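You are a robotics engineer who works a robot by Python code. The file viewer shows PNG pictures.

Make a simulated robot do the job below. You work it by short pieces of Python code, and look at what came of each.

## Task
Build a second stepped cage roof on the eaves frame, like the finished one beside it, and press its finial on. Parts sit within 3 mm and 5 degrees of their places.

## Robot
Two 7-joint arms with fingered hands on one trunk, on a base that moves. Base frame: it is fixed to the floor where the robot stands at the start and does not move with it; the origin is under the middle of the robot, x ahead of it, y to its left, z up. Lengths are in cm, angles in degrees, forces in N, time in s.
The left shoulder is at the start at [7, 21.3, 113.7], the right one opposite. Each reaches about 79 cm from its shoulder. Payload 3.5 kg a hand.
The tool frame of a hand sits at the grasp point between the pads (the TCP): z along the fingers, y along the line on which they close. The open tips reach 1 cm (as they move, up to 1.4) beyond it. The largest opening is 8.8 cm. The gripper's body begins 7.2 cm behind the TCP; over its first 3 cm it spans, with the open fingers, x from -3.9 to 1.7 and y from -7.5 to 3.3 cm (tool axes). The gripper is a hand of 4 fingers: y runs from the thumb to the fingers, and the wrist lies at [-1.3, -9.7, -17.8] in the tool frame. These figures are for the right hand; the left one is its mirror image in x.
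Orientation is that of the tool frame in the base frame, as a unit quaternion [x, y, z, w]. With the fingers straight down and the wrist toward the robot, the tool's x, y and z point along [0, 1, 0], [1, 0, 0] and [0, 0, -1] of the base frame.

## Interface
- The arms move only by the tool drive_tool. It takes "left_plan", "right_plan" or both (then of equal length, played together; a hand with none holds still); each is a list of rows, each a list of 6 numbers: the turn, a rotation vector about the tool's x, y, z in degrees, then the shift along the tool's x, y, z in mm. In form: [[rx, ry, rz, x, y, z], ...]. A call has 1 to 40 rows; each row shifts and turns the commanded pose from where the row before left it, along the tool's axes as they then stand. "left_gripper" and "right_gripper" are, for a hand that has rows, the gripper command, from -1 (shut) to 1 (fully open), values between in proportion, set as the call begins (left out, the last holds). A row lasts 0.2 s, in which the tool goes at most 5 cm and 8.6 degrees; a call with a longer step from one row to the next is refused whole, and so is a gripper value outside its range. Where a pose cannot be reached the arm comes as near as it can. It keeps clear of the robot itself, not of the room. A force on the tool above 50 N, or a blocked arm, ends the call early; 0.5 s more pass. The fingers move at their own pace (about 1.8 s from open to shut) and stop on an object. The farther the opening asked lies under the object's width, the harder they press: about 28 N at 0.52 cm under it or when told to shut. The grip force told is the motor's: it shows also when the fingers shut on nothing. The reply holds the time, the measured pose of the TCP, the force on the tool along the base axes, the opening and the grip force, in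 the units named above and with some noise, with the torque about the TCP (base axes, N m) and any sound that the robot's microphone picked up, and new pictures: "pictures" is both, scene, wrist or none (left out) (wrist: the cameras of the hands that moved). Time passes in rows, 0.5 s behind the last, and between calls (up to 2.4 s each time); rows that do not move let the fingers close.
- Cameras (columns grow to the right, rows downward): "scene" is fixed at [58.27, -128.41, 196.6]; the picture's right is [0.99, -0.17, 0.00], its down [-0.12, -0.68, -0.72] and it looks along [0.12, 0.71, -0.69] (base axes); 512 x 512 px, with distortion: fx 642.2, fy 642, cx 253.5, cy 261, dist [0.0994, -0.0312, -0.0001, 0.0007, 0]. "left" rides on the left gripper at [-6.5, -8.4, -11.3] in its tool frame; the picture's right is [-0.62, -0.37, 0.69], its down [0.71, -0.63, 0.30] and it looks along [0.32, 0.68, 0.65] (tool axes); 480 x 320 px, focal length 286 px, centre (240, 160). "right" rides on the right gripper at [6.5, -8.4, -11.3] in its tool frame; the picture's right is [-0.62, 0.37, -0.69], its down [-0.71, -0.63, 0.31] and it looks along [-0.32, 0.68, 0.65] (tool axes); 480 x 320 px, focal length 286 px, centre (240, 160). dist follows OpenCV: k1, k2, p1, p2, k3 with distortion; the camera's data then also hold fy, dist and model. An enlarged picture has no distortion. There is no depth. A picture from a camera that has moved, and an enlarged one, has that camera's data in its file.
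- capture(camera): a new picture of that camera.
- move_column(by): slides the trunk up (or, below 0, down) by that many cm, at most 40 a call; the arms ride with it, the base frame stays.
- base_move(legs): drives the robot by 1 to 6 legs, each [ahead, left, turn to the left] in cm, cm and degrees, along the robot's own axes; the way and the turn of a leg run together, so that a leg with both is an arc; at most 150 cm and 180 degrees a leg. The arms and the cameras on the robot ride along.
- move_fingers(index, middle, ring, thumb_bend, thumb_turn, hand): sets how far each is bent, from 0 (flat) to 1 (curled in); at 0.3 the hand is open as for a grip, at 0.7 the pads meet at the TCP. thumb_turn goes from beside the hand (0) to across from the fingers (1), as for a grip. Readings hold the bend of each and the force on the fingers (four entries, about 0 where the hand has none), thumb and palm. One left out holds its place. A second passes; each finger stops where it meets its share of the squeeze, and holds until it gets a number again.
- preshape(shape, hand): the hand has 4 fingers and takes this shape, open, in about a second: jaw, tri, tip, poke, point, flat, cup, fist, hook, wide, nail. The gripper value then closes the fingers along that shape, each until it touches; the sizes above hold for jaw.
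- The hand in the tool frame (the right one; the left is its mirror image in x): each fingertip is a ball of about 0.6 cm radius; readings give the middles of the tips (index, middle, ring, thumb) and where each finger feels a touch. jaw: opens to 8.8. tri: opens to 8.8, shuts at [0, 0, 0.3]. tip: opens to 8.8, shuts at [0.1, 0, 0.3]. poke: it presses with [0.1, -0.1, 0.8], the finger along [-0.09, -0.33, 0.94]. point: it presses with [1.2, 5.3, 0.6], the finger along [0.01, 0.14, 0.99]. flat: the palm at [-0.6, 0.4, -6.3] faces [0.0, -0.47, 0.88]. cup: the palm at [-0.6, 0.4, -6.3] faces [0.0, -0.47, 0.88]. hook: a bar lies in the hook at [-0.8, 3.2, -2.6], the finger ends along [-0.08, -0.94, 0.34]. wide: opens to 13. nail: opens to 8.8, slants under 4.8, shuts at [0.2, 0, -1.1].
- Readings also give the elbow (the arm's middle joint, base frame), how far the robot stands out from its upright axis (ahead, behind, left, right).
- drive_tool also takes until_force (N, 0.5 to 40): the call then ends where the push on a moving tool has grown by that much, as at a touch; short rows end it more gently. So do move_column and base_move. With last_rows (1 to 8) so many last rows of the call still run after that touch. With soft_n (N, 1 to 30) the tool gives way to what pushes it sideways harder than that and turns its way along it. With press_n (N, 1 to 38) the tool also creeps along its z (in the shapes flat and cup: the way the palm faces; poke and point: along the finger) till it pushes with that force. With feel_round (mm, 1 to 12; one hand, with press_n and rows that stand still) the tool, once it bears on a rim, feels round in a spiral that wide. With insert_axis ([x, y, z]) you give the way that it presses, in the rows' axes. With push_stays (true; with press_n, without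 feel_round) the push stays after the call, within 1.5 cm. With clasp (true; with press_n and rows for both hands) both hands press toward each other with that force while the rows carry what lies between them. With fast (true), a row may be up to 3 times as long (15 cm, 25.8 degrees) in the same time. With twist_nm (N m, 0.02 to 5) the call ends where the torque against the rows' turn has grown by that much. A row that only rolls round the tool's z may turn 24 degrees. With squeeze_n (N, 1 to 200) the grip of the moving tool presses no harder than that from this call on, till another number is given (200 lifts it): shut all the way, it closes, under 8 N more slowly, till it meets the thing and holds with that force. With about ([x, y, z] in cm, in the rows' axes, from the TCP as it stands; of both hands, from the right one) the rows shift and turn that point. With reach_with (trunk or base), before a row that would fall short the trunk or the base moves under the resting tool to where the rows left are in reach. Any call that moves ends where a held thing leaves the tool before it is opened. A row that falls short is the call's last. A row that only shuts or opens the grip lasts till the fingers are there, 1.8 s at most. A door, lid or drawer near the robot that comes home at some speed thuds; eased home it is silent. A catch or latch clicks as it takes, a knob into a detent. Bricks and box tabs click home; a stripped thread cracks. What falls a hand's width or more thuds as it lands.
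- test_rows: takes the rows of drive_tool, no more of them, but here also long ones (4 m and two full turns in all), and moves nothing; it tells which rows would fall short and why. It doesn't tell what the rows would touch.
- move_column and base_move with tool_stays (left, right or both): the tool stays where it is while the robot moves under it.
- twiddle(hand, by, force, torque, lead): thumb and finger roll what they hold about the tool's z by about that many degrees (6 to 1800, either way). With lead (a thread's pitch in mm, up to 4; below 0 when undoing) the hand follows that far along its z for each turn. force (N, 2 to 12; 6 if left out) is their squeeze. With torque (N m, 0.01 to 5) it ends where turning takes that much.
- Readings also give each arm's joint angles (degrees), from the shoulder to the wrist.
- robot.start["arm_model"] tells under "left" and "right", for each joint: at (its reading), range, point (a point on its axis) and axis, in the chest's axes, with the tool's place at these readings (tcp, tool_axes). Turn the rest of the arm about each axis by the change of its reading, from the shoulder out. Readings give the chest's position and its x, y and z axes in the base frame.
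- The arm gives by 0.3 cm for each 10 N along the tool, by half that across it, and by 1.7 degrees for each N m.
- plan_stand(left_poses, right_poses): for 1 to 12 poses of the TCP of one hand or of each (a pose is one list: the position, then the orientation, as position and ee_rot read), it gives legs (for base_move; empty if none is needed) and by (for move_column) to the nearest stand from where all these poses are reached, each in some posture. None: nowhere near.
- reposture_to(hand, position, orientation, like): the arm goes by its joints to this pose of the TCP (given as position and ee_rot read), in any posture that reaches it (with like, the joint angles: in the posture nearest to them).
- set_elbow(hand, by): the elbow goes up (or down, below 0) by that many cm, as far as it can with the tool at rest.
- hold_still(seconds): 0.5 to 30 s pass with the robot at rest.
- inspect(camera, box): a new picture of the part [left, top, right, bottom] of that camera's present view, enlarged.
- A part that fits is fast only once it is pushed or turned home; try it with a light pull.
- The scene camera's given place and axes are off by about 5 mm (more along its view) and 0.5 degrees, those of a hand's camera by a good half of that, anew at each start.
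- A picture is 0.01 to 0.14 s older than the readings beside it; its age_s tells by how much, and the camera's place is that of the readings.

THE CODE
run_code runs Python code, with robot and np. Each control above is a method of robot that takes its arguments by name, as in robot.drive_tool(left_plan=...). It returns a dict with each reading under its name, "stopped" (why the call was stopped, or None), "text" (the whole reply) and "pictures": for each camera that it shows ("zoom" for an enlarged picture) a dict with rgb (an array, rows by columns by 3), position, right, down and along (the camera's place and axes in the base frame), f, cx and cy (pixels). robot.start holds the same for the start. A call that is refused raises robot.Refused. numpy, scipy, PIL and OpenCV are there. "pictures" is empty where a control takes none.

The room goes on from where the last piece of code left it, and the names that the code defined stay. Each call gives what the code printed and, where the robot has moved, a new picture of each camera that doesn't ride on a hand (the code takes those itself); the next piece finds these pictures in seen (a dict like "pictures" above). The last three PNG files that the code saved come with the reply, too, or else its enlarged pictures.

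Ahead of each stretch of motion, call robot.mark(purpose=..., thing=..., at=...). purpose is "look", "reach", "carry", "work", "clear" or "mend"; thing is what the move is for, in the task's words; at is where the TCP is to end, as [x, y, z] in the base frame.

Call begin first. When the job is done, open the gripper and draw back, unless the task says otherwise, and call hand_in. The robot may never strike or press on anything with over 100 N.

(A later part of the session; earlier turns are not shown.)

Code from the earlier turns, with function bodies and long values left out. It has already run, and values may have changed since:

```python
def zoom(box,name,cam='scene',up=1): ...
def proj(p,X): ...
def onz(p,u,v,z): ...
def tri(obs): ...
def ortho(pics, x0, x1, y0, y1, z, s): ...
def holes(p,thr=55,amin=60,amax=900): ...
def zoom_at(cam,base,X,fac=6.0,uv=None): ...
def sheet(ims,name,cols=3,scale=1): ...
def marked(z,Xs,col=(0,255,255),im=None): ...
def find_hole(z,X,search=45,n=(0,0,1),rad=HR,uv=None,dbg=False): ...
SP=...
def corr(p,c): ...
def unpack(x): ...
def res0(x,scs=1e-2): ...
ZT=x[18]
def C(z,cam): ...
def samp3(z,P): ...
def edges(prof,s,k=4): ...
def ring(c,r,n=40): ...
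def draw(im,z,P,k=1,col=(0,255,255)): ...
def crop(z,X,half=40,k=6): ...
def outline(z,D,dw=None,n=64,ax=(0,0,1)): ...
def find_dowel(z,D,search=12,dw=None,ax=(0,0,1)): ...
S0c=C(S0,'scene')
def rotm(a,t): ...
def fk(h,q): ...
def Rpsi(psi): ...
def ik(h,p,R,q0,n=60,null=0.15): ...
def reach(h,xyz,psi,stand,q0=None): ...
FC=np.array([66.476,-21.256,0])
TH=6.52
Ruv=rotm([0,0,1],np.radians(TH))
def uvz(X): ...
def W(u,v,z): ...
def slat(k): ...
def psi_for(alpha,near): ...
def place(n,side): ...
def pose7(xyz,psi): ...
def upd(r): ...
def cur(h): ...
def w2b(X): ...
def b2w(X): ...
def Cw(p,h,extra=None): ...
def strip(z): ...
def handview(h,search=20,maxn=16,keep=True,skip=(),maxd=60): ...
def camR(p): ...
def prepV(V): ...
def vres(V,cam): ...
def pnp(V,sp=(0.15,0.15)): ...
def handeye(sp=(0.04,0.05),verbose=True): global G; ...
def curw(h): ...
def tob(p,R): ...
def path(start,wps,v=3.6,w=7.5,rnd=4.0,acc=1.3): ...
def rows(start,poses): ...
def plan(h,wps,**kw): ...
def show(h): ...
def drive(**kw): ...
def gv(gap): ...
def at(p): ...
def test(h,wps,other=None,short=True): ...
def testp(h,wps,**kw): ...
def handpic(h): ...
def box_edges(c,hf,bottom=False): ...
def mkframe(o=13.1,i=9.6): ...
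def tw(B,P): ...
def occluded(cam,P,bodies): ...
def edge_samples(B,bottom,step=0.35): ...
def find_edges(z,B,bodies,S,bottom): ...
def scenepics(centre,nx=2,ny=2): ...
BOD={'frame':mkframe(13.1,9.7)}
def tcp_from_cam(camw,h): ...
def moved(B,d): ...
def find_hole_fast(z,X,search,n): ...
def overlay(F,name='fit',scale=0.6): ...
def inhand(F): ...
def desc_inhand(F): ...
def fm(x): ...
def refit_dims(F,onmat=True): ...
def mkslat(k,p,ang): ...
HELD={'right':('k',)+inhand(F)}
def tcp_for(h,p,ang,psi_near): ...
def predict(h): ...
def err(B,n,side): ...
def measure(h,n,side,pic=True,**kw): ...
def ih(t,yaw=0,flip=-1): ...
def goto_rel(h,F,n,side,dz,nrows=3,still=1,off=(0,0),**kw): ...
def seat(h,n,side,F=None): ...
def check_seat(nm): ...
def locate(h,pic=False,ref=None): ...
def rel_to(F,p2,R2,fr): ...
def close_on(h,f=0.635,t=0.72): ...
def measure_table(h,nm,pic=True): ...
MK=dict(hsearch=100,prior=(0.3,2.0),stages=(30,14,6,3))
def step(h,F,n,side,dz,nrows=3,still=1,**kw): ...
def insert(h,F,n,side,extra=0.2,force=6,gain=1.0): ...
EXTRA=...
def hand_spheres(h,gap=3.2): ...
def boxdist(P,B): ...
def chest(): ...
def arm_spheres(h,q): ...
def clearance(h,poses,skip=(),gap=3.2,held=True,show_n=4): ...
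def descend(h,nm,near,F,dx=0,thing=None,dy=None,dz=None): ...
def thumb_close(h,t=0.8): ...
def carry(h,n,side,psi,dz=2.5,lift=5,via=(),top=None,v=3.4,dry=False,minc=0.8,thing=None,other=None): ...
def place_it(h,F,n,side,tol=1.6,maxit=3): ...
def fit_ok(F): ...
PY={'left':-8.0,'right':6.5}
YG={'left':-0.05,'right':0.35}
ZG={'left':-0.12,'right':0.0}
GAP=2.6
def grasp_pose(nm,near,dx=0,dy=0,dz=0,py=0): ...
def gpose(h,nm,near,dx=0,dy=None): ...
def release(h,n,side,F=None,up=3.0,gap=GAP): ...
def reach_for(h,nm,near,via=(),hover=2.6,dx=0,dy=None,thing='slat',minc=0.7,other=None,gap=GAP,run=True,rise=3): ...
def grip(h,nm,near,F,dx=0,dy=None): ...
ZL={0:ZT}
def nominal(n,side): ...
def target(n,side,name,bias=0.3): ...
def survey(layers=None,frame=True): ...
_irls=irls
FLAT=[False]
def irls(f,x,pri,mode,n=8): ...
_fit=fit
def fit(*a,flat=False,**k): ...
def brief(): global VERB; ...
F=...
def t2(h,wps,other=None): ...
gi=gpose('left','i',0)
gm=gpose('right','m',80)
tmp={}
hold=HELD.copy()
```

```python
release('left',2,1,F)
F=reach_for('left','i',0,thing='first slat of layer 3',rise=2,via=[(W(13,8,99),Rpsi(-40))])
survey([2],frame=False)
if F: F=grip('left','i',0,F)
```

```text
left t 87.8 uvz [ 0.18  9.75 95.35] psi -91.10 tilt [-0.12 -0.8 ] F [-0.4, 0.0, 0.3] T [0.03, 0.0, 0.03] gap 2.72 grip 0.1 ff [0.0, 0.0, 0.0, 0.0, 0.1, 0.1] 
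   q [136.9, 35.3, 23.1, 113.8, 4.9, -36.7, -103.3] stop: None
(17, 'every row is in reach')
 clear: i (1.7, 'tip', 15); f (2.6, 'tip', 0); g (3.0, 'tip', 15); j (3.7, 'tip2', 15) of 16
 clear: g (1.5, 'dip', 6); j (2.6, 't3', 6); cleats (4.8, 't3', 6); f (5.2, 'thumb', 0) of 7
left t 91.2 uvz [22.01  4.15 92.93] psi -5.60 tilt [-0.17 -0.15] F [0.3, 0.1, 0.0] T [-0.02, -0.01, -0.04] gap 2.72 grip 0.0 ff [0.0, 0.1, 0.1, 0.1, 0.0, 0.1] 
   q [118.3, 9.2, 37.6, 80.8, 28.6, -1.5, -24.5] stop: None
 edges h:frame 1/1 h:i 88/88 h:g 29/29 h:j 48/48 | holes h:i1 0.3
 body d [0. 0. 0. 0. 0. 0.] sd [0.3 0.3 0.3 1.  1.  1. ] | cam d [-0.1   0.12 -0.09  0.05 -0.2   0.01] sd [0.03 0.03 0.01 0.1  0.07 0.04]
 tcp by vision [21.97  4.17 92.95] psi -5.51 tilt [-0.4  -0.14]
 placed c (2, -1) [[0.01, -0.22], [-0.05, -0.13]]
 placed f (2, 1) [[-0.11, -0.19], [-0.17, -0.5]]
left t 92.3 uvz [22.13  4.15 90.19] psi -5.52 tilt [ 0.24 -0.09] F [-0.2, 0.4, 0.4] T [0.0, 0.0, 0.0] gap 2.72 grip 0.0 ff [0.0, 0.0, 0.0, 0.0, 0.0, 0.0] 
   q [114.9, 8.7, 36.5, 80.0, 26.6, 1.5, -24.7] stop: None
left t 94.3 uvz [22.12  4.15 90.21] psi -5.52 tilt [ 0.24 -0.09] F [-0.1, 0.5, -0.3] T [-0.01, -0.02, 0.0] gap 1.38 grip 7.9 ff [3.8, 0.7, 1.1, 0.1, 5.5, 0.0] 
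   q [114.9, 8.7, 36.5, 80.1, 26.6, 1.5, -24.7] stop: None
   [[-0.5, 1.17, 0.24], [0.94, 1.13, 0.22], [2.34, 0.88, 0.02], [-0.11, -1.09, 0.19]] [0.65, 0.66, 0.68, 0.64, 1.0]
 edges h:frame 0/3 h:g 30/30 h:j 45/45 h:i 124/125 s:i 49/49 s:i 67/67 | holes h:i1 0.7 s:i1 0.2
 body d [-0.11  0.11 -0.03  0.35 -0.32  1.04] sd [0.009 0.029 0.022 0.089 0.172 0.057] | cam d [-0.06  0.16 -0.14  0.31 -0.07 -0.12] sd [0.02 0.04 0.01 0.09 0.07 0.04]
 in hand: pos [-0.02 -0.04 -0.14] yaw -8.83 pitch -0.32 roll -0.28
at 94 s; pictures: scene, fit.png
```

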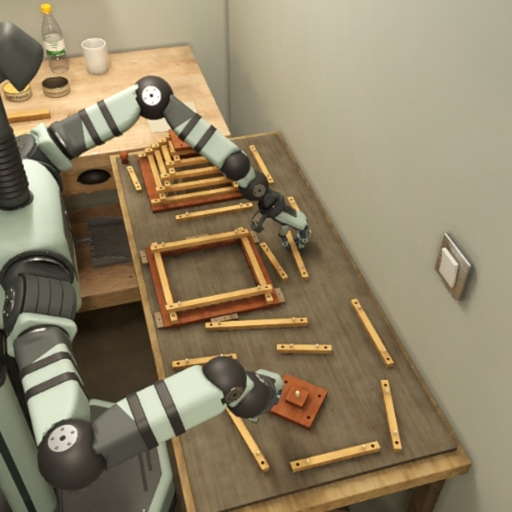

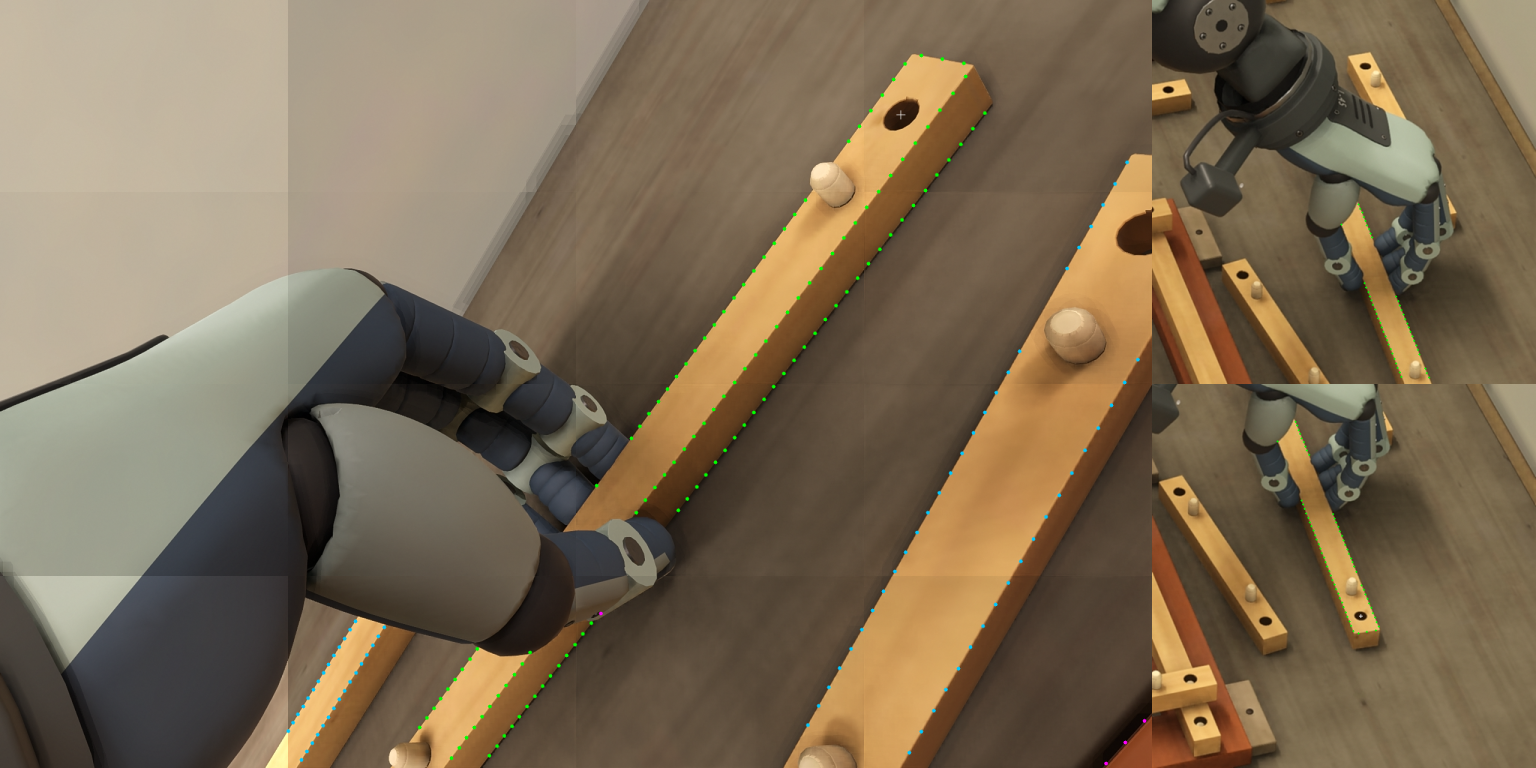

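```python
def put(h,n,side,psi,**kw):
    if carry(h,n,side,psi,**kw):
        F=measure(h,n,side,**MK)
        if fit_ok(F): return place_it(h,F,n,side)
        print('poor fit'); return F,False
    return None,False
F,ok=put('left',3,1,0,lift=7.5,dz=2.3)
```

```text
(11, 'every row is in reach')
 clear: c (1.2, 'load', 8); f (1.2, 'load', 8); h (2.7, 'load', 8); g (3.3, 'tip', 0) of 9
left t 96.7 uvz [ 9.09 -0.14 95.96] psi -2.44 tilt [-0.41 -0.07] F [0.5, 0.0, 0.4] T [0.0, 0.01, 0.0] gap 1.47 grip 8.0 ff [3.6, 0.9, 1.4, 0.1, 5.7, 0.1] 
   q [131.7, 9.0, 46.8, 112.7, 42.8, 10.9, -0.5] stop: None
   [[-0.5, 1.17, 0.24], [0.94, 1.13, 0.22], [2.34, 0.88, 0.02], [0.0, -1.11, 0.16]] [0.65, 0.66, 0.68, 0.64, 1.0]
 edges h:frame 32/37 h:h 52/52 h:c 24/24 h:f 0/1 h:d 10/10 h:g 3/3 h:j 39/39 h:i 123/123 s:i 60/60 s:i 80/81 | holes h:d1 0.9 h:j1 0.7 h:i1 0.8 s:i1 0.3
 body d [-0.09  0.15  0.12 -0.2   0.37 -1.09] sd [0.006 0.004 0.013 0.064 0.153 0.04 ] | cam d [-0.04  0.24 -0.02 -0.12  0.03  0.09] sd [0.02 0.01 0.01 0.03 0.04 0.02]
 in hand: pos [ 0.01 -0.07 -0.17] yaw -7.79 pitch -0.20 roll 0.26
 hole errors mm (u,v,z): -end [-2.48  0.31 22.17] +end [ 1.68  0.27 22.62] roll -0.46
 move [-0.48 -0.06 -1.2  -0.18  0.37  9.88]
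left t 97.5 uvz [ 8.97 -0.11 95.16] psi -1.14 tilt [0.24 0.08] F [0.3, 0.2, -1.2] T [0.02, 0.02, 0.0] gap 1.47 grip 8.0 ff [3.7, 0.8, 1.3, 0.0, 5.7, 0.0] 
   q [130.7, 8.2, 46.3, 113.2, 43.2, 13.0, 1.5] stop: None
   [[-0.5, 1.17, 0.24], [0.94, 1.13, 0.22], [2.34, 0.88, 0.02], [0.0, -1.11, 0.16]] [0.65, 0.66, 0.68, 0.64, 1.0]
 edges h:frame 8/8 h:h 3/3 h:c 24/24 h:d 11/11 h:j 40/40 h:i 119/119 s:i 56/59 s:i 78/80 | holes h:d1 0.2 h:j1 0.5 h:i1 0.8 s:i1 0.2
 body d [-0.08  0.17 -0.   -0.07 -0.17 -0.14] sd [0.007 0.004 0.017 0.081 0.156 0.048] | cam d [-0.01  0.15 -0.11 -0.19 -0.02 -0.02] sd [0.02 0.01 0.01 0.03 0.05 0.03]
 in hand: pos [ 0.01 -0.09 -0.19] yaw -7.84 pitch -0.28 roll 0.20
 hole errors mm (u,v,z): -end [-1.53  1.04 13.18] +end [-1.52  1.04 13.75] roll 0.18
 worst 1.85 mm, grip drift 0.11 deg
 move [ 0.15 -0.19 -0.   -0.79  1.67  0.98]
left t 98.3 uvz [ 9.15 -0.26 95.04] psi -1.30 tilt [ 0.16 -0.49] F [0.0, -0.2, -0.5] T [-0.04, -0.01, -0.04] gap 1.47 grip 7.4 ff [3.6, 0.8, 1.3, 0.0, 5.7, 0.0] 
   q [130.3, 8.2, 46.3, 112.7, 42.8, 12.9, 1.3] stop: None
   [[-0.5, 1.17, 0.24], [0.94, 1.13, 0.22], [2.34, 0.88, 0.02], [0.0, -1.11, 0.16]] [0.65, 0.66, 0.68, 0.64, 1.0]
 edges h:frame 8/9 h:h 2/2 h:c 24/25 h:f 3/3 h:d 8/8 h:j 38/38 h:i 124/124 s:i 56/58 s:i 78/80 | holes h:d1 0.2 h:j1 0.6 h:i1 0.7 s:i1 0.2
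 body d [-0.12  0.12 -0.04 -0.02  0.11 -0.  ] sd [0.007 0.004 0.015 0.076 0.153 0.047] | cam d [ 0.05  0.16 -0.05 -0.01  0.01 -0.  ] sd [0.02 0.01 0.01 0.03 0.04 0.02]
 in hand: pos [ 0.01 -0.08 -0.19] yaw -7.86 pitch -0.31 roll 0.27
 hole errors mm (u,v,z): -end [-0.44 -0.83 12.6 ] +end [-0.49 -0.83 11.79] roll -0.18
 worst 0.97 mm, grip drift 0.07 deg
left t 100.4 uvz [ 9.22 -0.18 93.63] psi -1.30 tilt [ 0.32 -0.49] F [-0.3, 0.1, 1.1] T [0.03, 0.01, 0.0] gap 1.48 grip 7.8 ff [4.0, 0.8, 1.4, 0.0, 5.8, 0.1] 
   q [128.6, 7.7, 45.4, 112.4, 42.0, 14.7, 1.2] stop: None
 edges h:frame 38/38 h:h 6/6 h:c 28/28 h:f 3/7 h:d 5/5 h:j 35/35 h:i 124/126 s:i 60/61 s:i 80/81 | holes h:j1 0.4 h:i1 0.6 s:i1 0.1
 body d [-0.15  0.1   0.15  0.28 -0.79 -0.12] sd [0.006 0.004 0.015 0.077 0.158 0.044] | cam d [ 0.   -0.01  0.03 -0.07 -0.04  0.07] sd [0.02 0.01 0.01 0.03 0.04 0.03]
 in hand: pos [ 0.03 -0.13 -0.24] yaw -7.66 pitch -0.52 roll -0.58
 hole errors mm (u,v,z): -end [ 0.11 -0.22 -0.05] +end [ 0.41 -0.22 -0.15] roll 0.86
 SEATED
at 100 s; pictures: scene, fit.png
```

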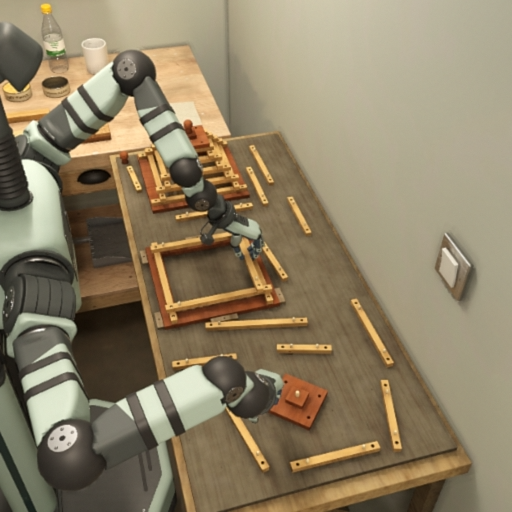

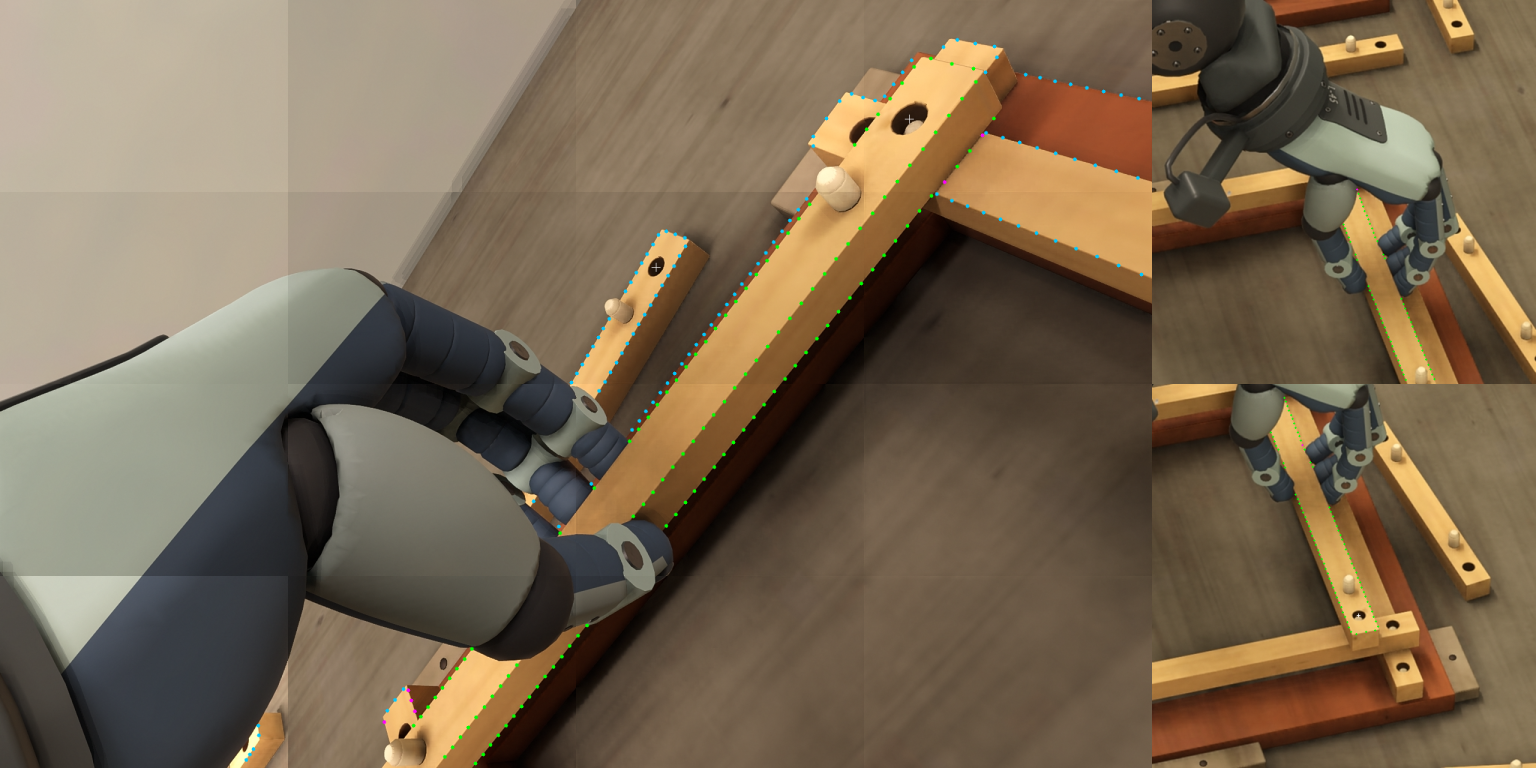

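```python
def hover_plan(h,nm,near,via=(),hover=2.6,dx=0,dy=None,rise=2,minc=0.7,gap=GAP,over=3):
    gp,gR=gpose(h,nm,near,dx,dy); p,R=curw(h)
    wps=([(p+[0,0,rise],R)] if rise else [])+list(via)+[(gp+[0,0,hover+over],gR),(gp+[0,0,hover],gR)]
    t=testp(h,wps+[(gp-[0,0,.1],gR)]); print(h,nm,t); ps=path((p,R),wps); res=clearance(h,ps,gap=gap)
    r2=clearance(h,ps[-6:]+[(gp,gR)],skip=(nm,),gap=gap,show_n=5)
    bad=[(k,x) for k,x in res.items() if x[0]<minc and k[0]!='other']
    if 'every row' not in t[1] or bad: print('BAD',bad); return None
    return rows((p,R),ps)+[[0.]*6]
release('left',3,1,F)
lp=hover_plan('left','e',-80,via=[(W(8,12,100),Rpsi(-55))])
rp=hover_plan('right','m',80,rise=0,over=2)
```

```text
left t 102.9 uvz [ 9.13  0.06 96.56] psi -1.30 tilt [ 0.16 -0.65] F [0.7, 0.1, -0.2] T [-0.03, 0.0, -0.04] gap 2.54 grip 0.1 ff [0.1, 0.1, 0.0, 0.0, 0.1, 0.1] 
   q [132.6, 9.0, 46.8, 112.8, 43.0, 10.5, 0.9] stop: None
left e (17, 'every row is in reach')
 clear: model (1.4, 'cam', 15); e (1.7, 'tip', 15); model (2.5, 'thumb', 15); i (2.6, 'tip', 0) of 16
 clear: model (0.3, 'cam', 6); model (0.9, 'tip2', 6); model (2.1, 'wrist', 6); cleats (4.5, 'pip', 6); i (4.6, 'tip', 0) of 7
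right m (11, 'every row is in reach')
 clear: i (1.8, 'pip', 10); m (1.8, 'thumb', 10); h (2.2, 'dip', 10); frame (2.3, 'tip', 10) of 11
 clear: frame (0.5, 'dip', 6); h (0.7, 'dip', 6); i (1.1, 'pip', 6); c (1.4, 'pip', 6); cleats (2.4, 'tip', 6) of 7
at 103 s; pictures: scene
```

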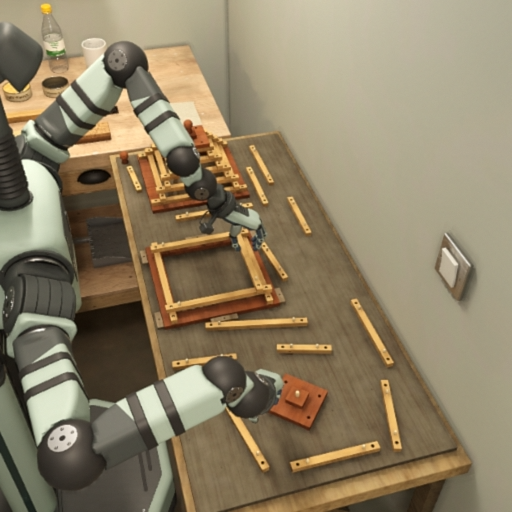

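```python
PYX={}
def gpose(h,nm,near,dx=0,dy=None): return grasp_pose(nm,near,dx=dx,dy=YG[h] if dy is None else dy,dz=ZG[h],py=PYX.get(nm,PY[h]))
for py,dx in((0,0),(2,0),(0,1),(0,-1)):
    PYX['e']=py; g=gpose('left','e',-80,dx=dx); print(py,dx,end=''); _=clearance('left',[(g[0]+[0,0,8],g[1]),g],skip=('e',),gap=GAP)
PYX['e']=0
lp=hover_plan('left','e',-80,via=[(W(8,12,100),Rpsi(-55))])
if lp and rp:
    robot.mark(purpose='reach',thing='second slat of layer 3',at=at(gpose('right','m',80)[0]))
    drive(left_plan=lp,right_plan=[[0.]*6]*(len(lp)-len(rp))+rp,right_gripper=gv(GAP),squeeze_n=8); show('left'); show('right')
    F=locate('right',pic=True); survey([2,3],frame=False)
```

```text
0 0 clear: model (0.7, 'cam', 1); model (0.9, 'tip2', 1); model (2.0, 'wrist', 1); cleats (4.7, 'pip', 1) of 2
2 0 clear: model (0.8, 'cam', 1); model (0.9, 'tip2', 1); model (2.0, 'wrist', 1); cleats (4.7, 'pip', 1) of 2
0 1 clear: model (0.7, 'cam', 1); model (0.9, 'tip2', 1); model (2.0, 'wrist', 1); h (5.0, 'pip', 1) of 2
0 -1 clear: model (0.7, 'cam', 1); model (0.9, 'tip2', 1); model (2.0, 'wrist', 1); cleats (4.2, 'pip', 1) of 2
left e (16, 'every row is in reach')
 clear: e (1.8, 'tip', 14); model (2.1, 'cam', 14); model (2.5, 'thumb', 14); i (2.6, 'tip', 0) of 15
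 clear: model (0.7, 'cam', 6); model (0.9, 'tip2', 6); model (2.0, 'wrist', 6); i (4.3, 'tip', 0); cleats (4.7, 'pip', 6) of 7
left t 107.0 uvz [ 6.51 22.23 93.06] psi -83.53 tilt [0.31 0.59] F [-0.6, -0.4, 0.2] T [0.04, 0.0, -0.01] gap 2.54 grip 0.1 ff [0.0, 0.0, 0.0, 0.0, 0.1, 0.0] 
   q [132.0, 43.1, 17.7, 93.9, 10.1, -48.9, -114.6] stop: None
right t 107.0 uvz [  6.45 -17.14  92.97] psi 91.19 tilt [0.11 0.35] F [0.4, -0.7, 0.1] T [0.03, 0.03, -0.01] gap 2.74 grip 0.1 ff [0.0, 0.0, 0.1, 0.0, 0.0, 0.1] 
   q [118.7, 42.1, 47.6, 102.9, 26.0, -28.9, -103.0] stop: None
 edges h:frame 93/98 h:h 1/1 h:c 61/65 h:f 34/35 h:i 99/99 h:m 83/83 h:j 14/17 | holes h:j0 2.3 h:m0 0.9
 body d [0. 0. 0. 0. 0. 0.] sd [0.3 0.3 0.3 1.  1.  1. ] | cam d [ 0.08 -0.5   0.16  0.25  0.03  0.18] sd [0.01 0.01 0.01 0.03 0.03 0.02]
 tcp by vision [  6.41 -16.78  93.11] psi 91.06 tilt [0.1  0.03]
 placed c (2, -1) [None, None]
 placed f (2, 1) [[-0.18, -0.19], [-0.2, -0.04]]
 placed i (3, 1) [None, [-0.55, -0.25]]
at 107 s; pictures: scene, fit.png
```

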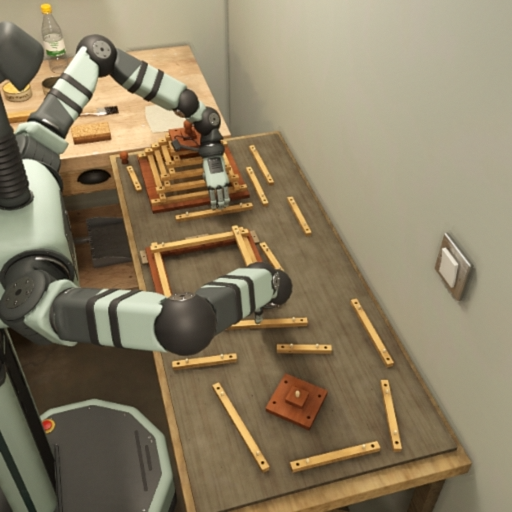

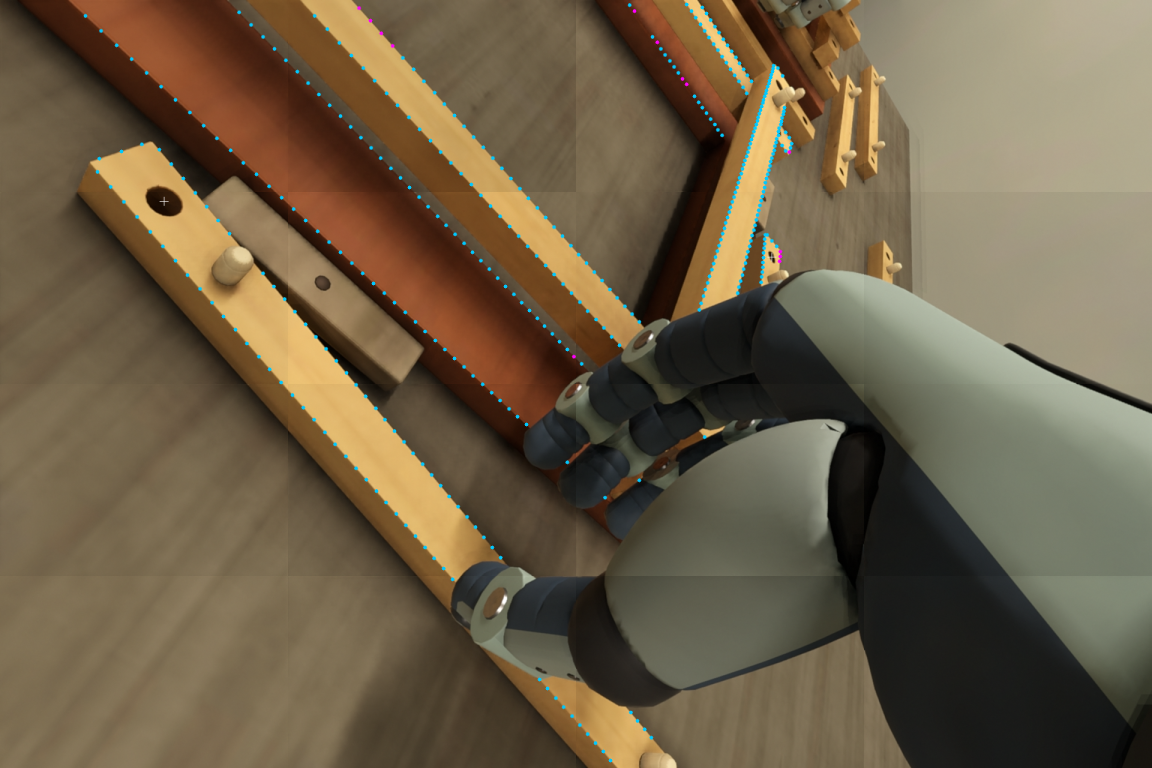

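```python
F=grip('right','m',80,F)
```

```text
right t 108.2 uvz [  6.49 -17.35  90.36] psi 91.65 tilt [-0.12  0.34] F [0.9, 0.0, 0.4] T [-0.01, -0.02, -0.01] gap 2.74 grip 0.1 ff [0.0, 0.0, 0.0, 0.0, 0.1, 0.0] 
   q [115.3, 41.5, 46.2, 101.7, 23.7, -27.5, -105.2] stop: None
right t 110.4 uvz [  6.48 -17.38  90.34] psi 91.65 tilt [-0.23  0.34] F [0.1, -0.3, 0.5] T [-0.02, -0.01, 0.02] gap 1.3 grip 7.8 ff [3.9, 0.5, 1.1, 0.0, 5.8, 0.1] 
   q [115.3, 41.5, 46.2, 101.6, 23.7, -27.6, -105.2] stop: None
   [[0.53, 1.16, 0.28], [-1.03, 1.2, 0.15], [-2.39, 0.95, 0.05], [-0.04, -1.18, 0.21]] [0.64, 0.66, 0.67, 0.65, 1.0]
 edges h:frame 75/81 h:c 55/55 h:f 22/22 h:i 90/93 h:j 5/5 h:m 123/123 s:m 7/8 s:m 61/61 | holes h:j0 0.7 h:m0 0.6 s:m1 0.2
 body d [ 0.05  0.2  -0.15 -0.37  0.42  0.25] sd [0.012 0.022 0.025 0.134 0.155 0.125] | cam d [ 0.15 -0.43  0.21 -0.15  0.22  0.03] sd [0.01 0.01 0.02 0.04 0.03 0.02]
 in hand: pos [ 0.06 -0.13  0.1 ] yaw 6.79 pitch -0.11 roll 0.54
at 110 s; pictures: scene, fit.png
```

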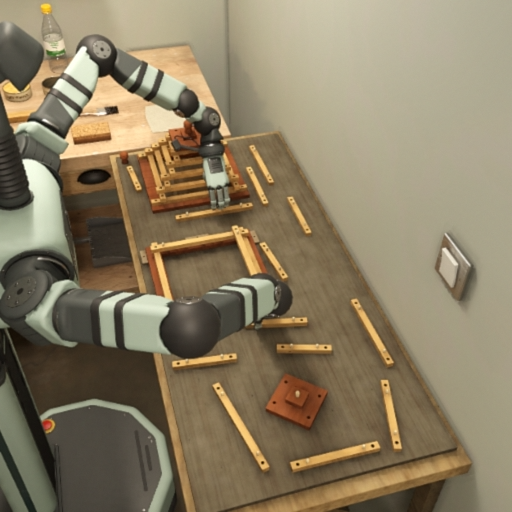

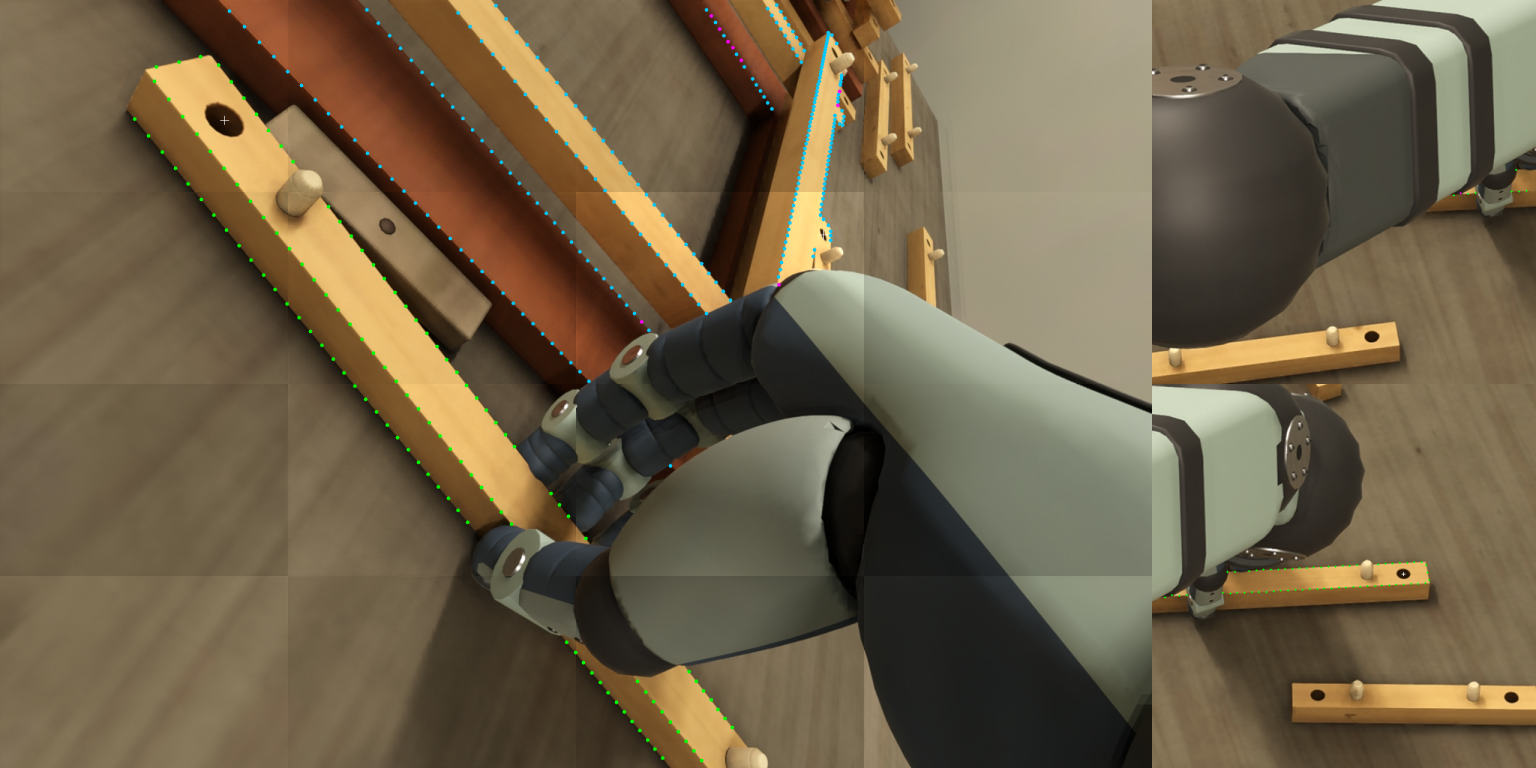

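```python
F,ok=put('right',3,-1,13,lift=8.5,dz=2.3,top=99)
```

```text
(17, 'every row is in reach')
 clear: c (1.2, 'load', 15); f (1.2, 'load', 15); cleats (1.8, 'load', 0); frame (2.3, 'load', 0) of 16
right t 114.5 uvz [-8.89  0.07 96.38] psi 13.40 tilt [ 0.86 -0.39] F [0.3, -1.0, -0.6] T [0.02, -0.01, 0.03] gap 1.08 grip 8.0 ff [4.3, 1.7, 0.9, 0.0, 6.9, 0.0] 
   q [142.4, -14.8, 72.4, 134.3, 62.8, 7.2, 50.2] stop: None
   [[0.44, 1.19, 0.31], [-0.99, 1.09, 0.13], [-2.39, 0.95, 0.05], [-0.04, -1.18, 0.21]] [0.64, 0.67, 0.68, 0.66, 1.0]
 edges h:frame 80/86 h:k 92/92 h:h 44/45 h:c 4/5 h:f 97/99 h:i 75/79 h:m 119/120 s:m 57/57 s:m 81/81 | holes h:f0 0.1 h:i1 0.5 h:m0 0.4 s:m1 0.2
 body d [ 0.01 -0.1   0.18 -2.09 -1.91 -0.55] sd [0.003 0.006 0.009 0.036 0.15  0.024] | cam d [ 0.01 -0.04 -0.03 -0.04  0.2   0.06] sd [0.01 0.01 0.01 0.01 0.03 0.01]
 in hand: pos [ 0.01 -0.28 -0.02] yaw 7.47 pitch 2.22 roll -0.94
 hole errors mm (u,v,z): -end [-0.73 -0.16 29.45] +end [ 1.23 -0.38 20.28] roll 1.92
 move [ 1.56  2.88 -0.51 -0.35  0.07 12.42]
right t 115.3 uvz [-8.82  0.06 95.1 ] psi 13.91 tilt [-1.24  2.13] F [-0.3, 0.0, -0.7] T [-0.02, -0.01, 0.0] gap 1.05 grip 8.1 ff [4.0, 1.7, 1.1, 0.0, 6.9, 0.1] 
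   q [139.4, -13.4, 69.9, 135.1, 60.6, 11.4, 49.7] stop: None
   [[0.43, 1.06, 0.31], [-0.99, 1.09, 0.13], [-2.27, 1.06, 0.01], [-0.08, -1.15, 0.24]] [0.65, 0.67, 0.67, 0.66, 1.0]
 edges h:frame 77/85 h:k 92/92 h:h 39/40 h:c 16/16 h:f 102/102 h:i 71/74 h:m 120/121 s:m 51/51 s:m 77/77 | holes h:k1 1.3 h:f0 0.2 h:i1 0.7 h:m0 0.2 s:m1 0.1
 body d [0.09 0.08 0.01 0.56 0.35 1.79] sd [0.003 0.006 0.008 0.039 0.143 0.025] | cam d [ 0.04 -0.06  0.13  0.01  0.18  0.05] sd [0.01 0.01 0.   0.01 0.02 0.01]
 in hand: pos [-0.   -0.28 -0.  ] yaw 5.86 pitch 1.72 roll -1.02
 hole errors mm (u,v,z): -end [ 2.93  1.36 10.47] +end [-2.75  1.26 12.67] roll -0.03
 worst 3.23 mm, grip drift 1.70 deg
 move [-0.03 -0.61  1.66 -1.2  -0.26 -0.97]
right t 116.2 uvz [-8.83 -0.19 95.13] psi 12.19 tilt [-1.05  1.43] F [0.6, 0.7, -1.0] T [0.0, -0.03, -0.02] gap 1.05 grip 8.2 ff [4.0, 1.7, 1.0, 0.1, 6.7, 0.1] 
   q [140.1, -14.3, 70.3, 134.6, 61.4, 9.7, 51.6] stop: None
   [[0.43, 1.06, 0.31], [-0.99, 1.09, 0.13], [-2.27, 1.06, 0.01], [-0.08, -1.15, 0.24]] [0.65, 0.67, 0.67, 0.66, 1.0]
 edges h:frame 69/73 h:k 92/92 h:h 38/38 h:c 11/11 h:f 102/102 h:i 71/75 h:m 116/116 s:m 53/53 s:m 77/77 | holes h:f0 0.2 h:m0 0.3 s:m1 0.2 h:i1 0.7
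 body d [0.11 0.11 0.08 0.19 0.15 0.07] sd [0.003 0.006 0.008 0.038 0.146 0.025] | cam d [ 0.06 -0.12 -0.17 -0.02  0.17 -0.02] sd [0.01 0.01 0.   0.01 0.02 0.01]
 in hand: pos [-0.01 -0.29 -0.01] yaw 5.80 pitch 1.62 roll -1.09
 hole errors mm (u,v,z): -end [-0.03 -1.15 12.35] +end [ 0.52 -1.15 12.46] roll 0.19
 worst 1.27 mm, grip drift 0.13 deg
right t 118.5 uvz [-9.01 -0.02 93.76] psi 12.61 tilt [-1.63  1.45] F [0.5, -0.7, 3.7] T [0.0, 0.03, 0.0] gap 0.83 grip 7.2 ff [4.7, 1.6, 0.5, 0.0, 5.7, 0.0] 
   q [134.5, -15.1, 70.1, 133.7, 65.1, 12.8, 51.4] stop: None
 edges h:frame 57/66 h:k 93/93 h:h 34/36 h:c 19/19 h:f 93/96 h:i 59/68 h:m 123/123 s:m 49/49 s:m 72/72 | holes h:k1 0.6 h:f0 2.4 h:m0 0.5 s:m1 0.1
 body d [ 0.19  0.07  0.26  0.15 -1.1  -0.29] sd [0.003 0.006 0.008 0.038 0.146 0.025] | cam d [ 0.11  0.02  0.05 -0.08  0.33  0.07] sd [0.01 0.01 0.   0.01 0.02 0.01]
 in hand: pos [-0.03 -0.33 -0.23] yaw 6.28 pitch 1.85 roll -2.30
 hole errors mm (u,v,z): -end [-0.83  0.01  0.57] +end [-0.67  0.01  0.68] roll 0.92
 SEATED
at 119 s; pictures: scene, fit.png
```

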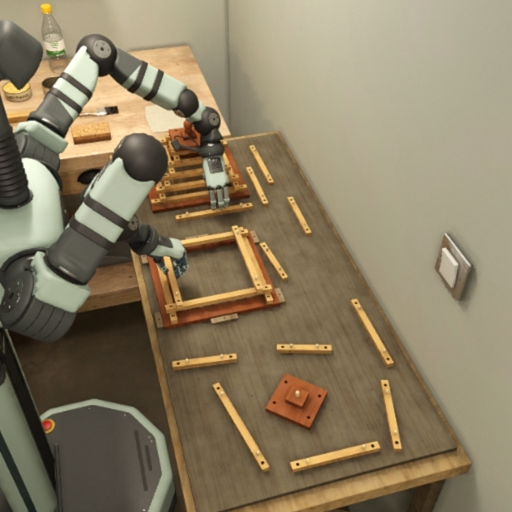

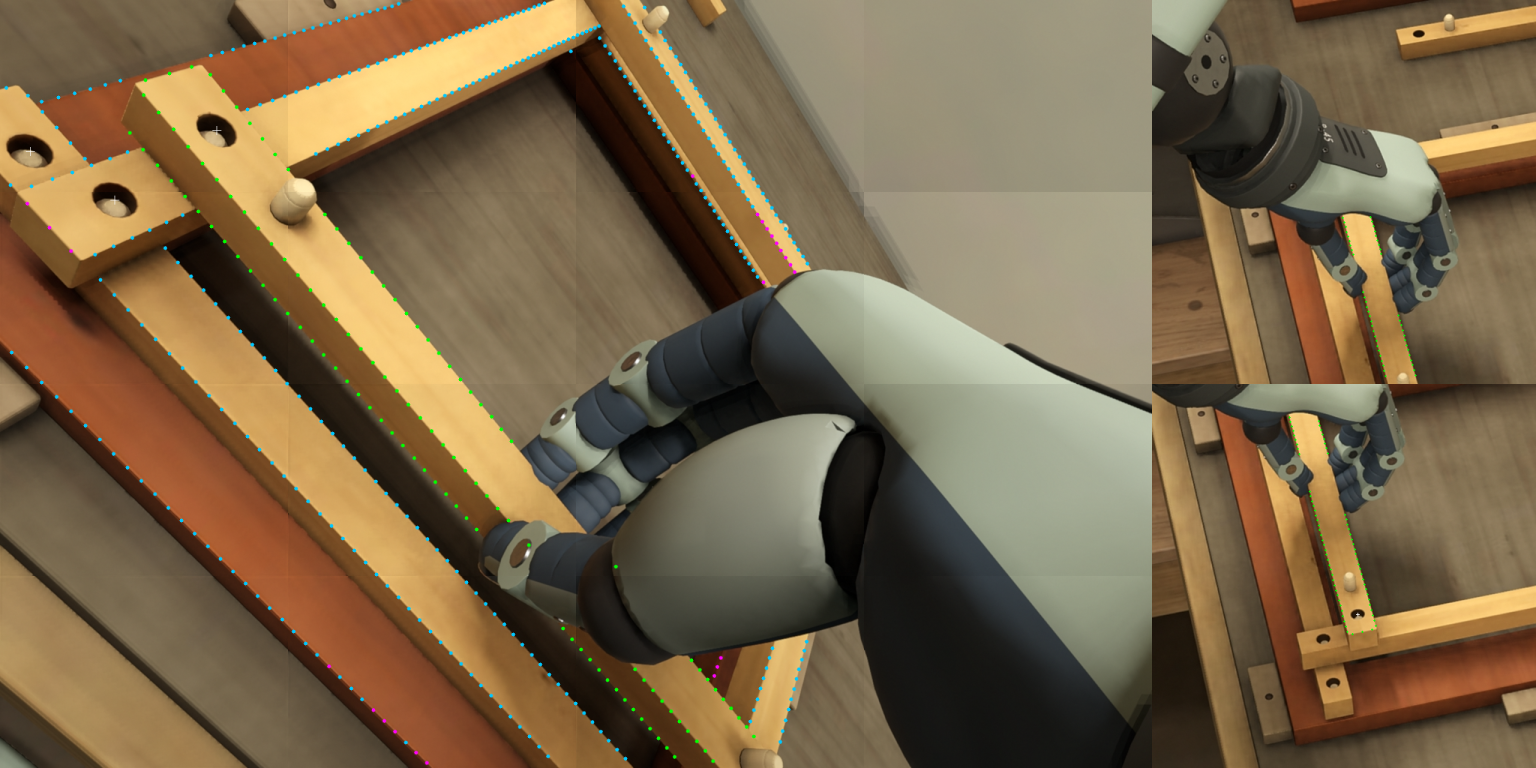

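```python
release('right',3,-1,F)
rp=hover_plan('right','p',20,via=[(W(-6,-18,99),Rpsi(20))])
if rp:
    robot.mark(purpose='reach',thing='second slat of layer 4',at=at(gpose('right','p',20)[0]))
    drive(right_plan=rp); show('right')
survey()
F=locate('left',pic=True)
z=zoom([135,215,285,335],'z1',up=2)
```

```text
right t 121.4 uvz [-9.12 -0.02 96.81] psi 12.61 tilt [-1.63  1.45] F [0.6, 0.1, 0.6] T [0.0, 0.0, -0.02] gap 2.6 grip 0.1 ff [0.1, 0.0, 0.1, 0.0, 0.0, 0.0] 
   q [138.6, -10.9, 74.3, 134.9, 65.2, 7.3, 49.4] stop: None
right p (17, 'right hand would fall short: row 4, 5, 6, 7, 8, 9, 10, 11, 12, 13, 14 (row 4: joint 4 at its end (1 is at the shoulder); short by 1.3 cm and 1.0 degrees; another posture of the arm reaches the last pose; with reach_with the robot looks for a place from which the rows are in reach)')
 clear: p (1.8, 'thumb', 15); m (2.7, 'tip', 0); cap (3.6, 'dip', 15); c (4.3, 'thumb', 4) of 16
 clear: cap (2.0, 'dip', 6); o (6.6, 'tip', 0); r (8.4, 'dip', 6); n (12.7, 'dip', 0); cleats (15.8, 'tip', 0) of 7
BAD []
 frame [-0.11 -0.06] mm 0.04 deg 329 345
 placed k (1, -1) [[-0.42, 0.17], None]
 placed h (1, 1) [[-0.43, -0.31], None]
 placed c (2, -1) [[-0.69, 0.37], [-0.72, -0.03]]
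 placed f (2, 1) [None, [-0.64, -0.0]]
 placed i (3, 1) [[-1.0, 0.02], [-0.84, 0.0]]
 placed m (3, -1) [[-0.95, 0.63], None]
 edges h:frame 105/107 h:c 43/43 h:f 60/60 h:i 111/111 h:e 87/88 h:g 10/11 h:j 5/5 | holes h:e0 0.2 h:e1 0.3
 body d [0. 0. 0. 0. 0. 0.] sd [0.3 0.3 0.3 1.  1.  1. ] | cam d [ 0.08 -0.13 -0.    0.05  0.06 -0.02] sd [0.01 0.01 0.   0.01 0.02 0.01]
 tcp by vision [ 6.33 22.27 93.1 ] psi -83.42 tilt [0.39 0.39]
at 121 s; pictures: scene, fit.png, z1.png
```

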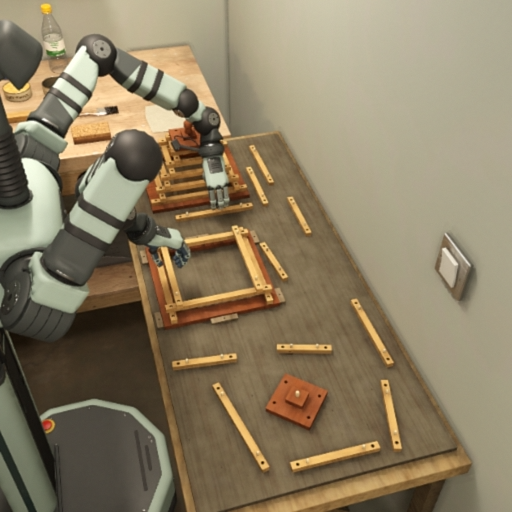

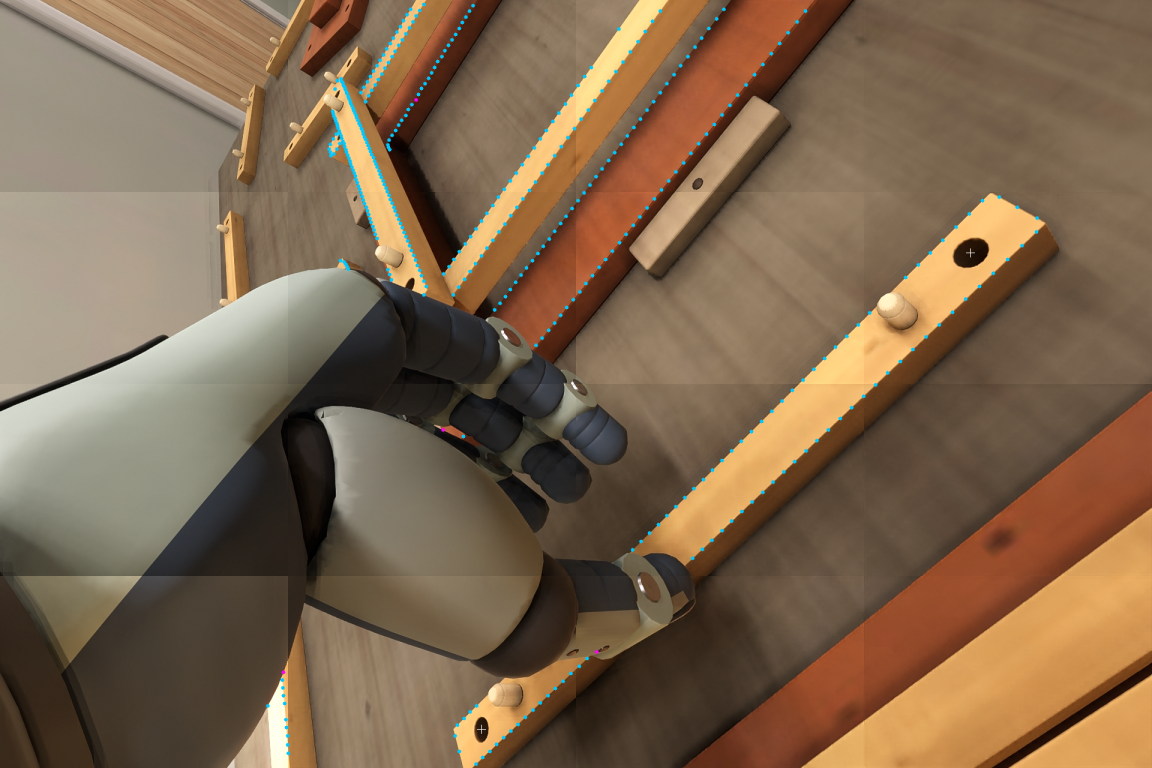

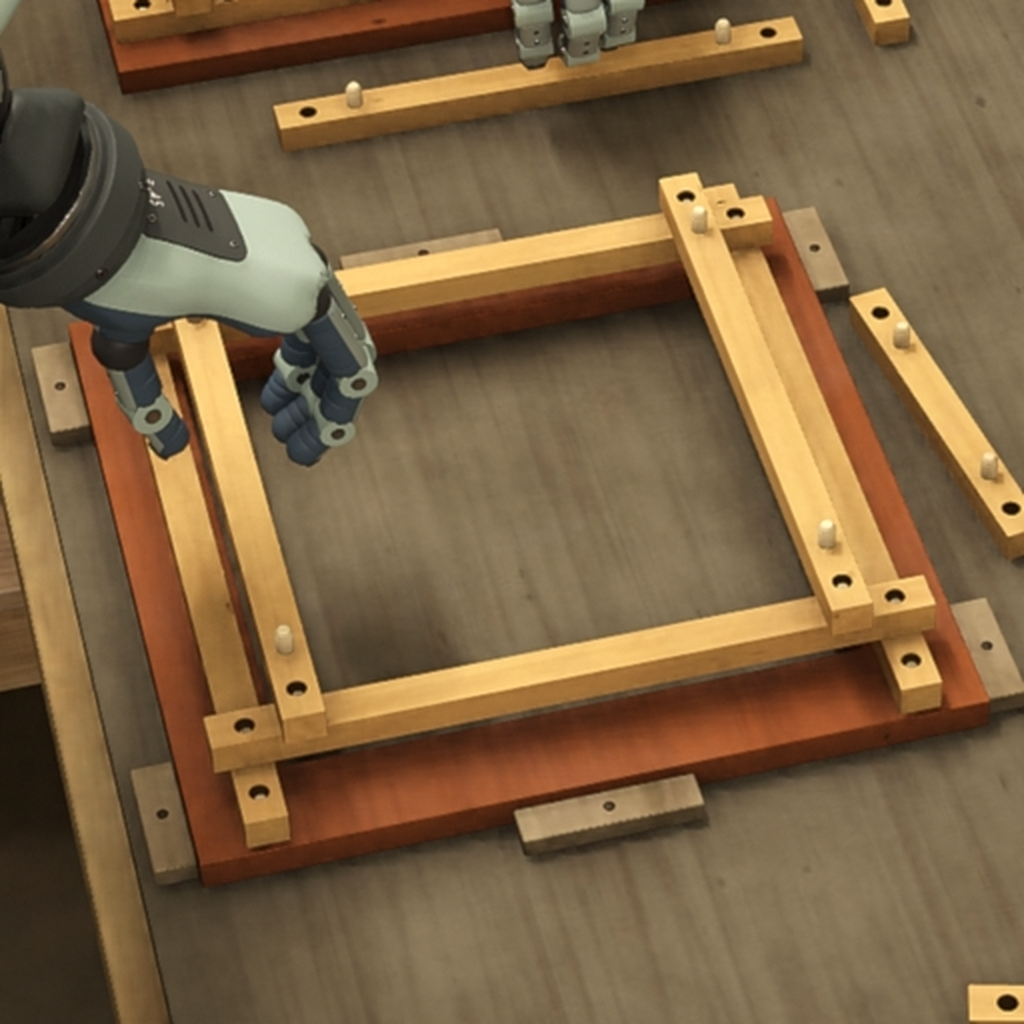

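```python
for via in ([(W(2,-16,99),Rpsi(45))],[(W(2,-12,99),Rpsi(50)),(W(2,-30,98),Rpsi(45))],[(W(6,-15,99),Rpsi(25))]):
    rp=hover_plan('right','p',20,via=via)
    if rp: break
if rp:
    robot.mark(purpose='reach',thing='second slat of layer 4',at=at(gpose('right','p',20)[0]))
    drive(right_plan=rp); show('right')
    survey([3],frame=False)
    robot.mark(purpose='reach',thing='first slat of layer 4',at=at(gpose('left','e',-80)[0]))
    F=grip('left','e',-80,F)
```

```text
right p (18, 'every row is in reach')
 clear: p (1.8, 'thumb', 16); m (2.7, 'tip', 0); cap (3.6, 'dip', 16); k (5.1, 'thumb', 0) of 17
 clear: cap (2.0, 'dip', 6); o (6.9, 'tip', 0); r (8.4, 'dip', 6); n (10.4, 'dip', 0); cleats (15.6, 'tip', 0) of 7
right t 125.8 uvz [ -3.38 -40.34  92.71] psi 25.07 tilt [0.06 0.1 ] F [0.1, -0.1, 0.5] T [-0.03, 0.03, 0.01] gap 2.6 grip 0.0 ff [0.1, 0.0, 0.0, 0.0, 0.1, 0.0] 
   q [142.0, 105.7, 51.0, 129.6, 70.0, 7.9, -82.9] stop: None
 placed i (3, 1) [[-1.0, 0.02], [-0.84, 0.0]]
 placed m (3, -1) [[-0.95, 0.68], [-0.87, 0.71]]
left t 127.7 uvz [ 6.6  22.53 90.26] psi -83.42 tilt [-0.23 -0.01] F [-0.5, -0.1, -0.4] T [0.02, 0.04, 0.01] gap 2.54 grip 0.0 ff [0.0, 0.0, 0.0, 0.0, 0.0, 0.0] 
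   q [126.3, 42.8, 18.0, 91.4, 7.5, -47.9, -115.5] stop: None
left t 129.8 uvz [ 6.43 22.66 90.19] psi -83.42 tilt [-0.34 -0.02] F [-0.2, 0.4, 0.1] T [-0.02, 0.03, 0.01] gap 1.14 grip 7.5 ff [4.5, 1.1, 0.9, 0.1, 6.7, 0.0] 
   q [126.2, 42.8, 18.0, 91.3, 7.5, -47.9, -115.5] stop: None
   [[-0.43, 1.17, 0.28], [0.96, 1.26, 0.3], [2.29, 0.99, -0.04], [-0.06, -1.1, 0.2]] [0.65, 0.65, 0.67, 0.65, 1.0]
 edges h:frame 107/108 h:c 28/28 h:f 50/50 h:i 112/112 h:j 16/16 h:e 106/117 s:e 60/60 s:e 60/60 | holes h:e0 0.6 h:e1 0.2 s:e0 0.1 s:e1 0.1
 body d [-0.02  0.12  0.    0.85  0.13  4.58] sd [0.005 0.004 0.004 0.151 0.034 0.021] | cam d [ 0.08 -0.01 -0.08 -0.01 -0.04 -0.01] sd [0.01 0.01 0.01 0.02 0.02 0.02]
 in hand: pos [ 0.03 -0.11 -0.2 ] yaw -4.57 pitch -0.32 roll 0.76
at 130 s; pictures: scene, fit.png
```

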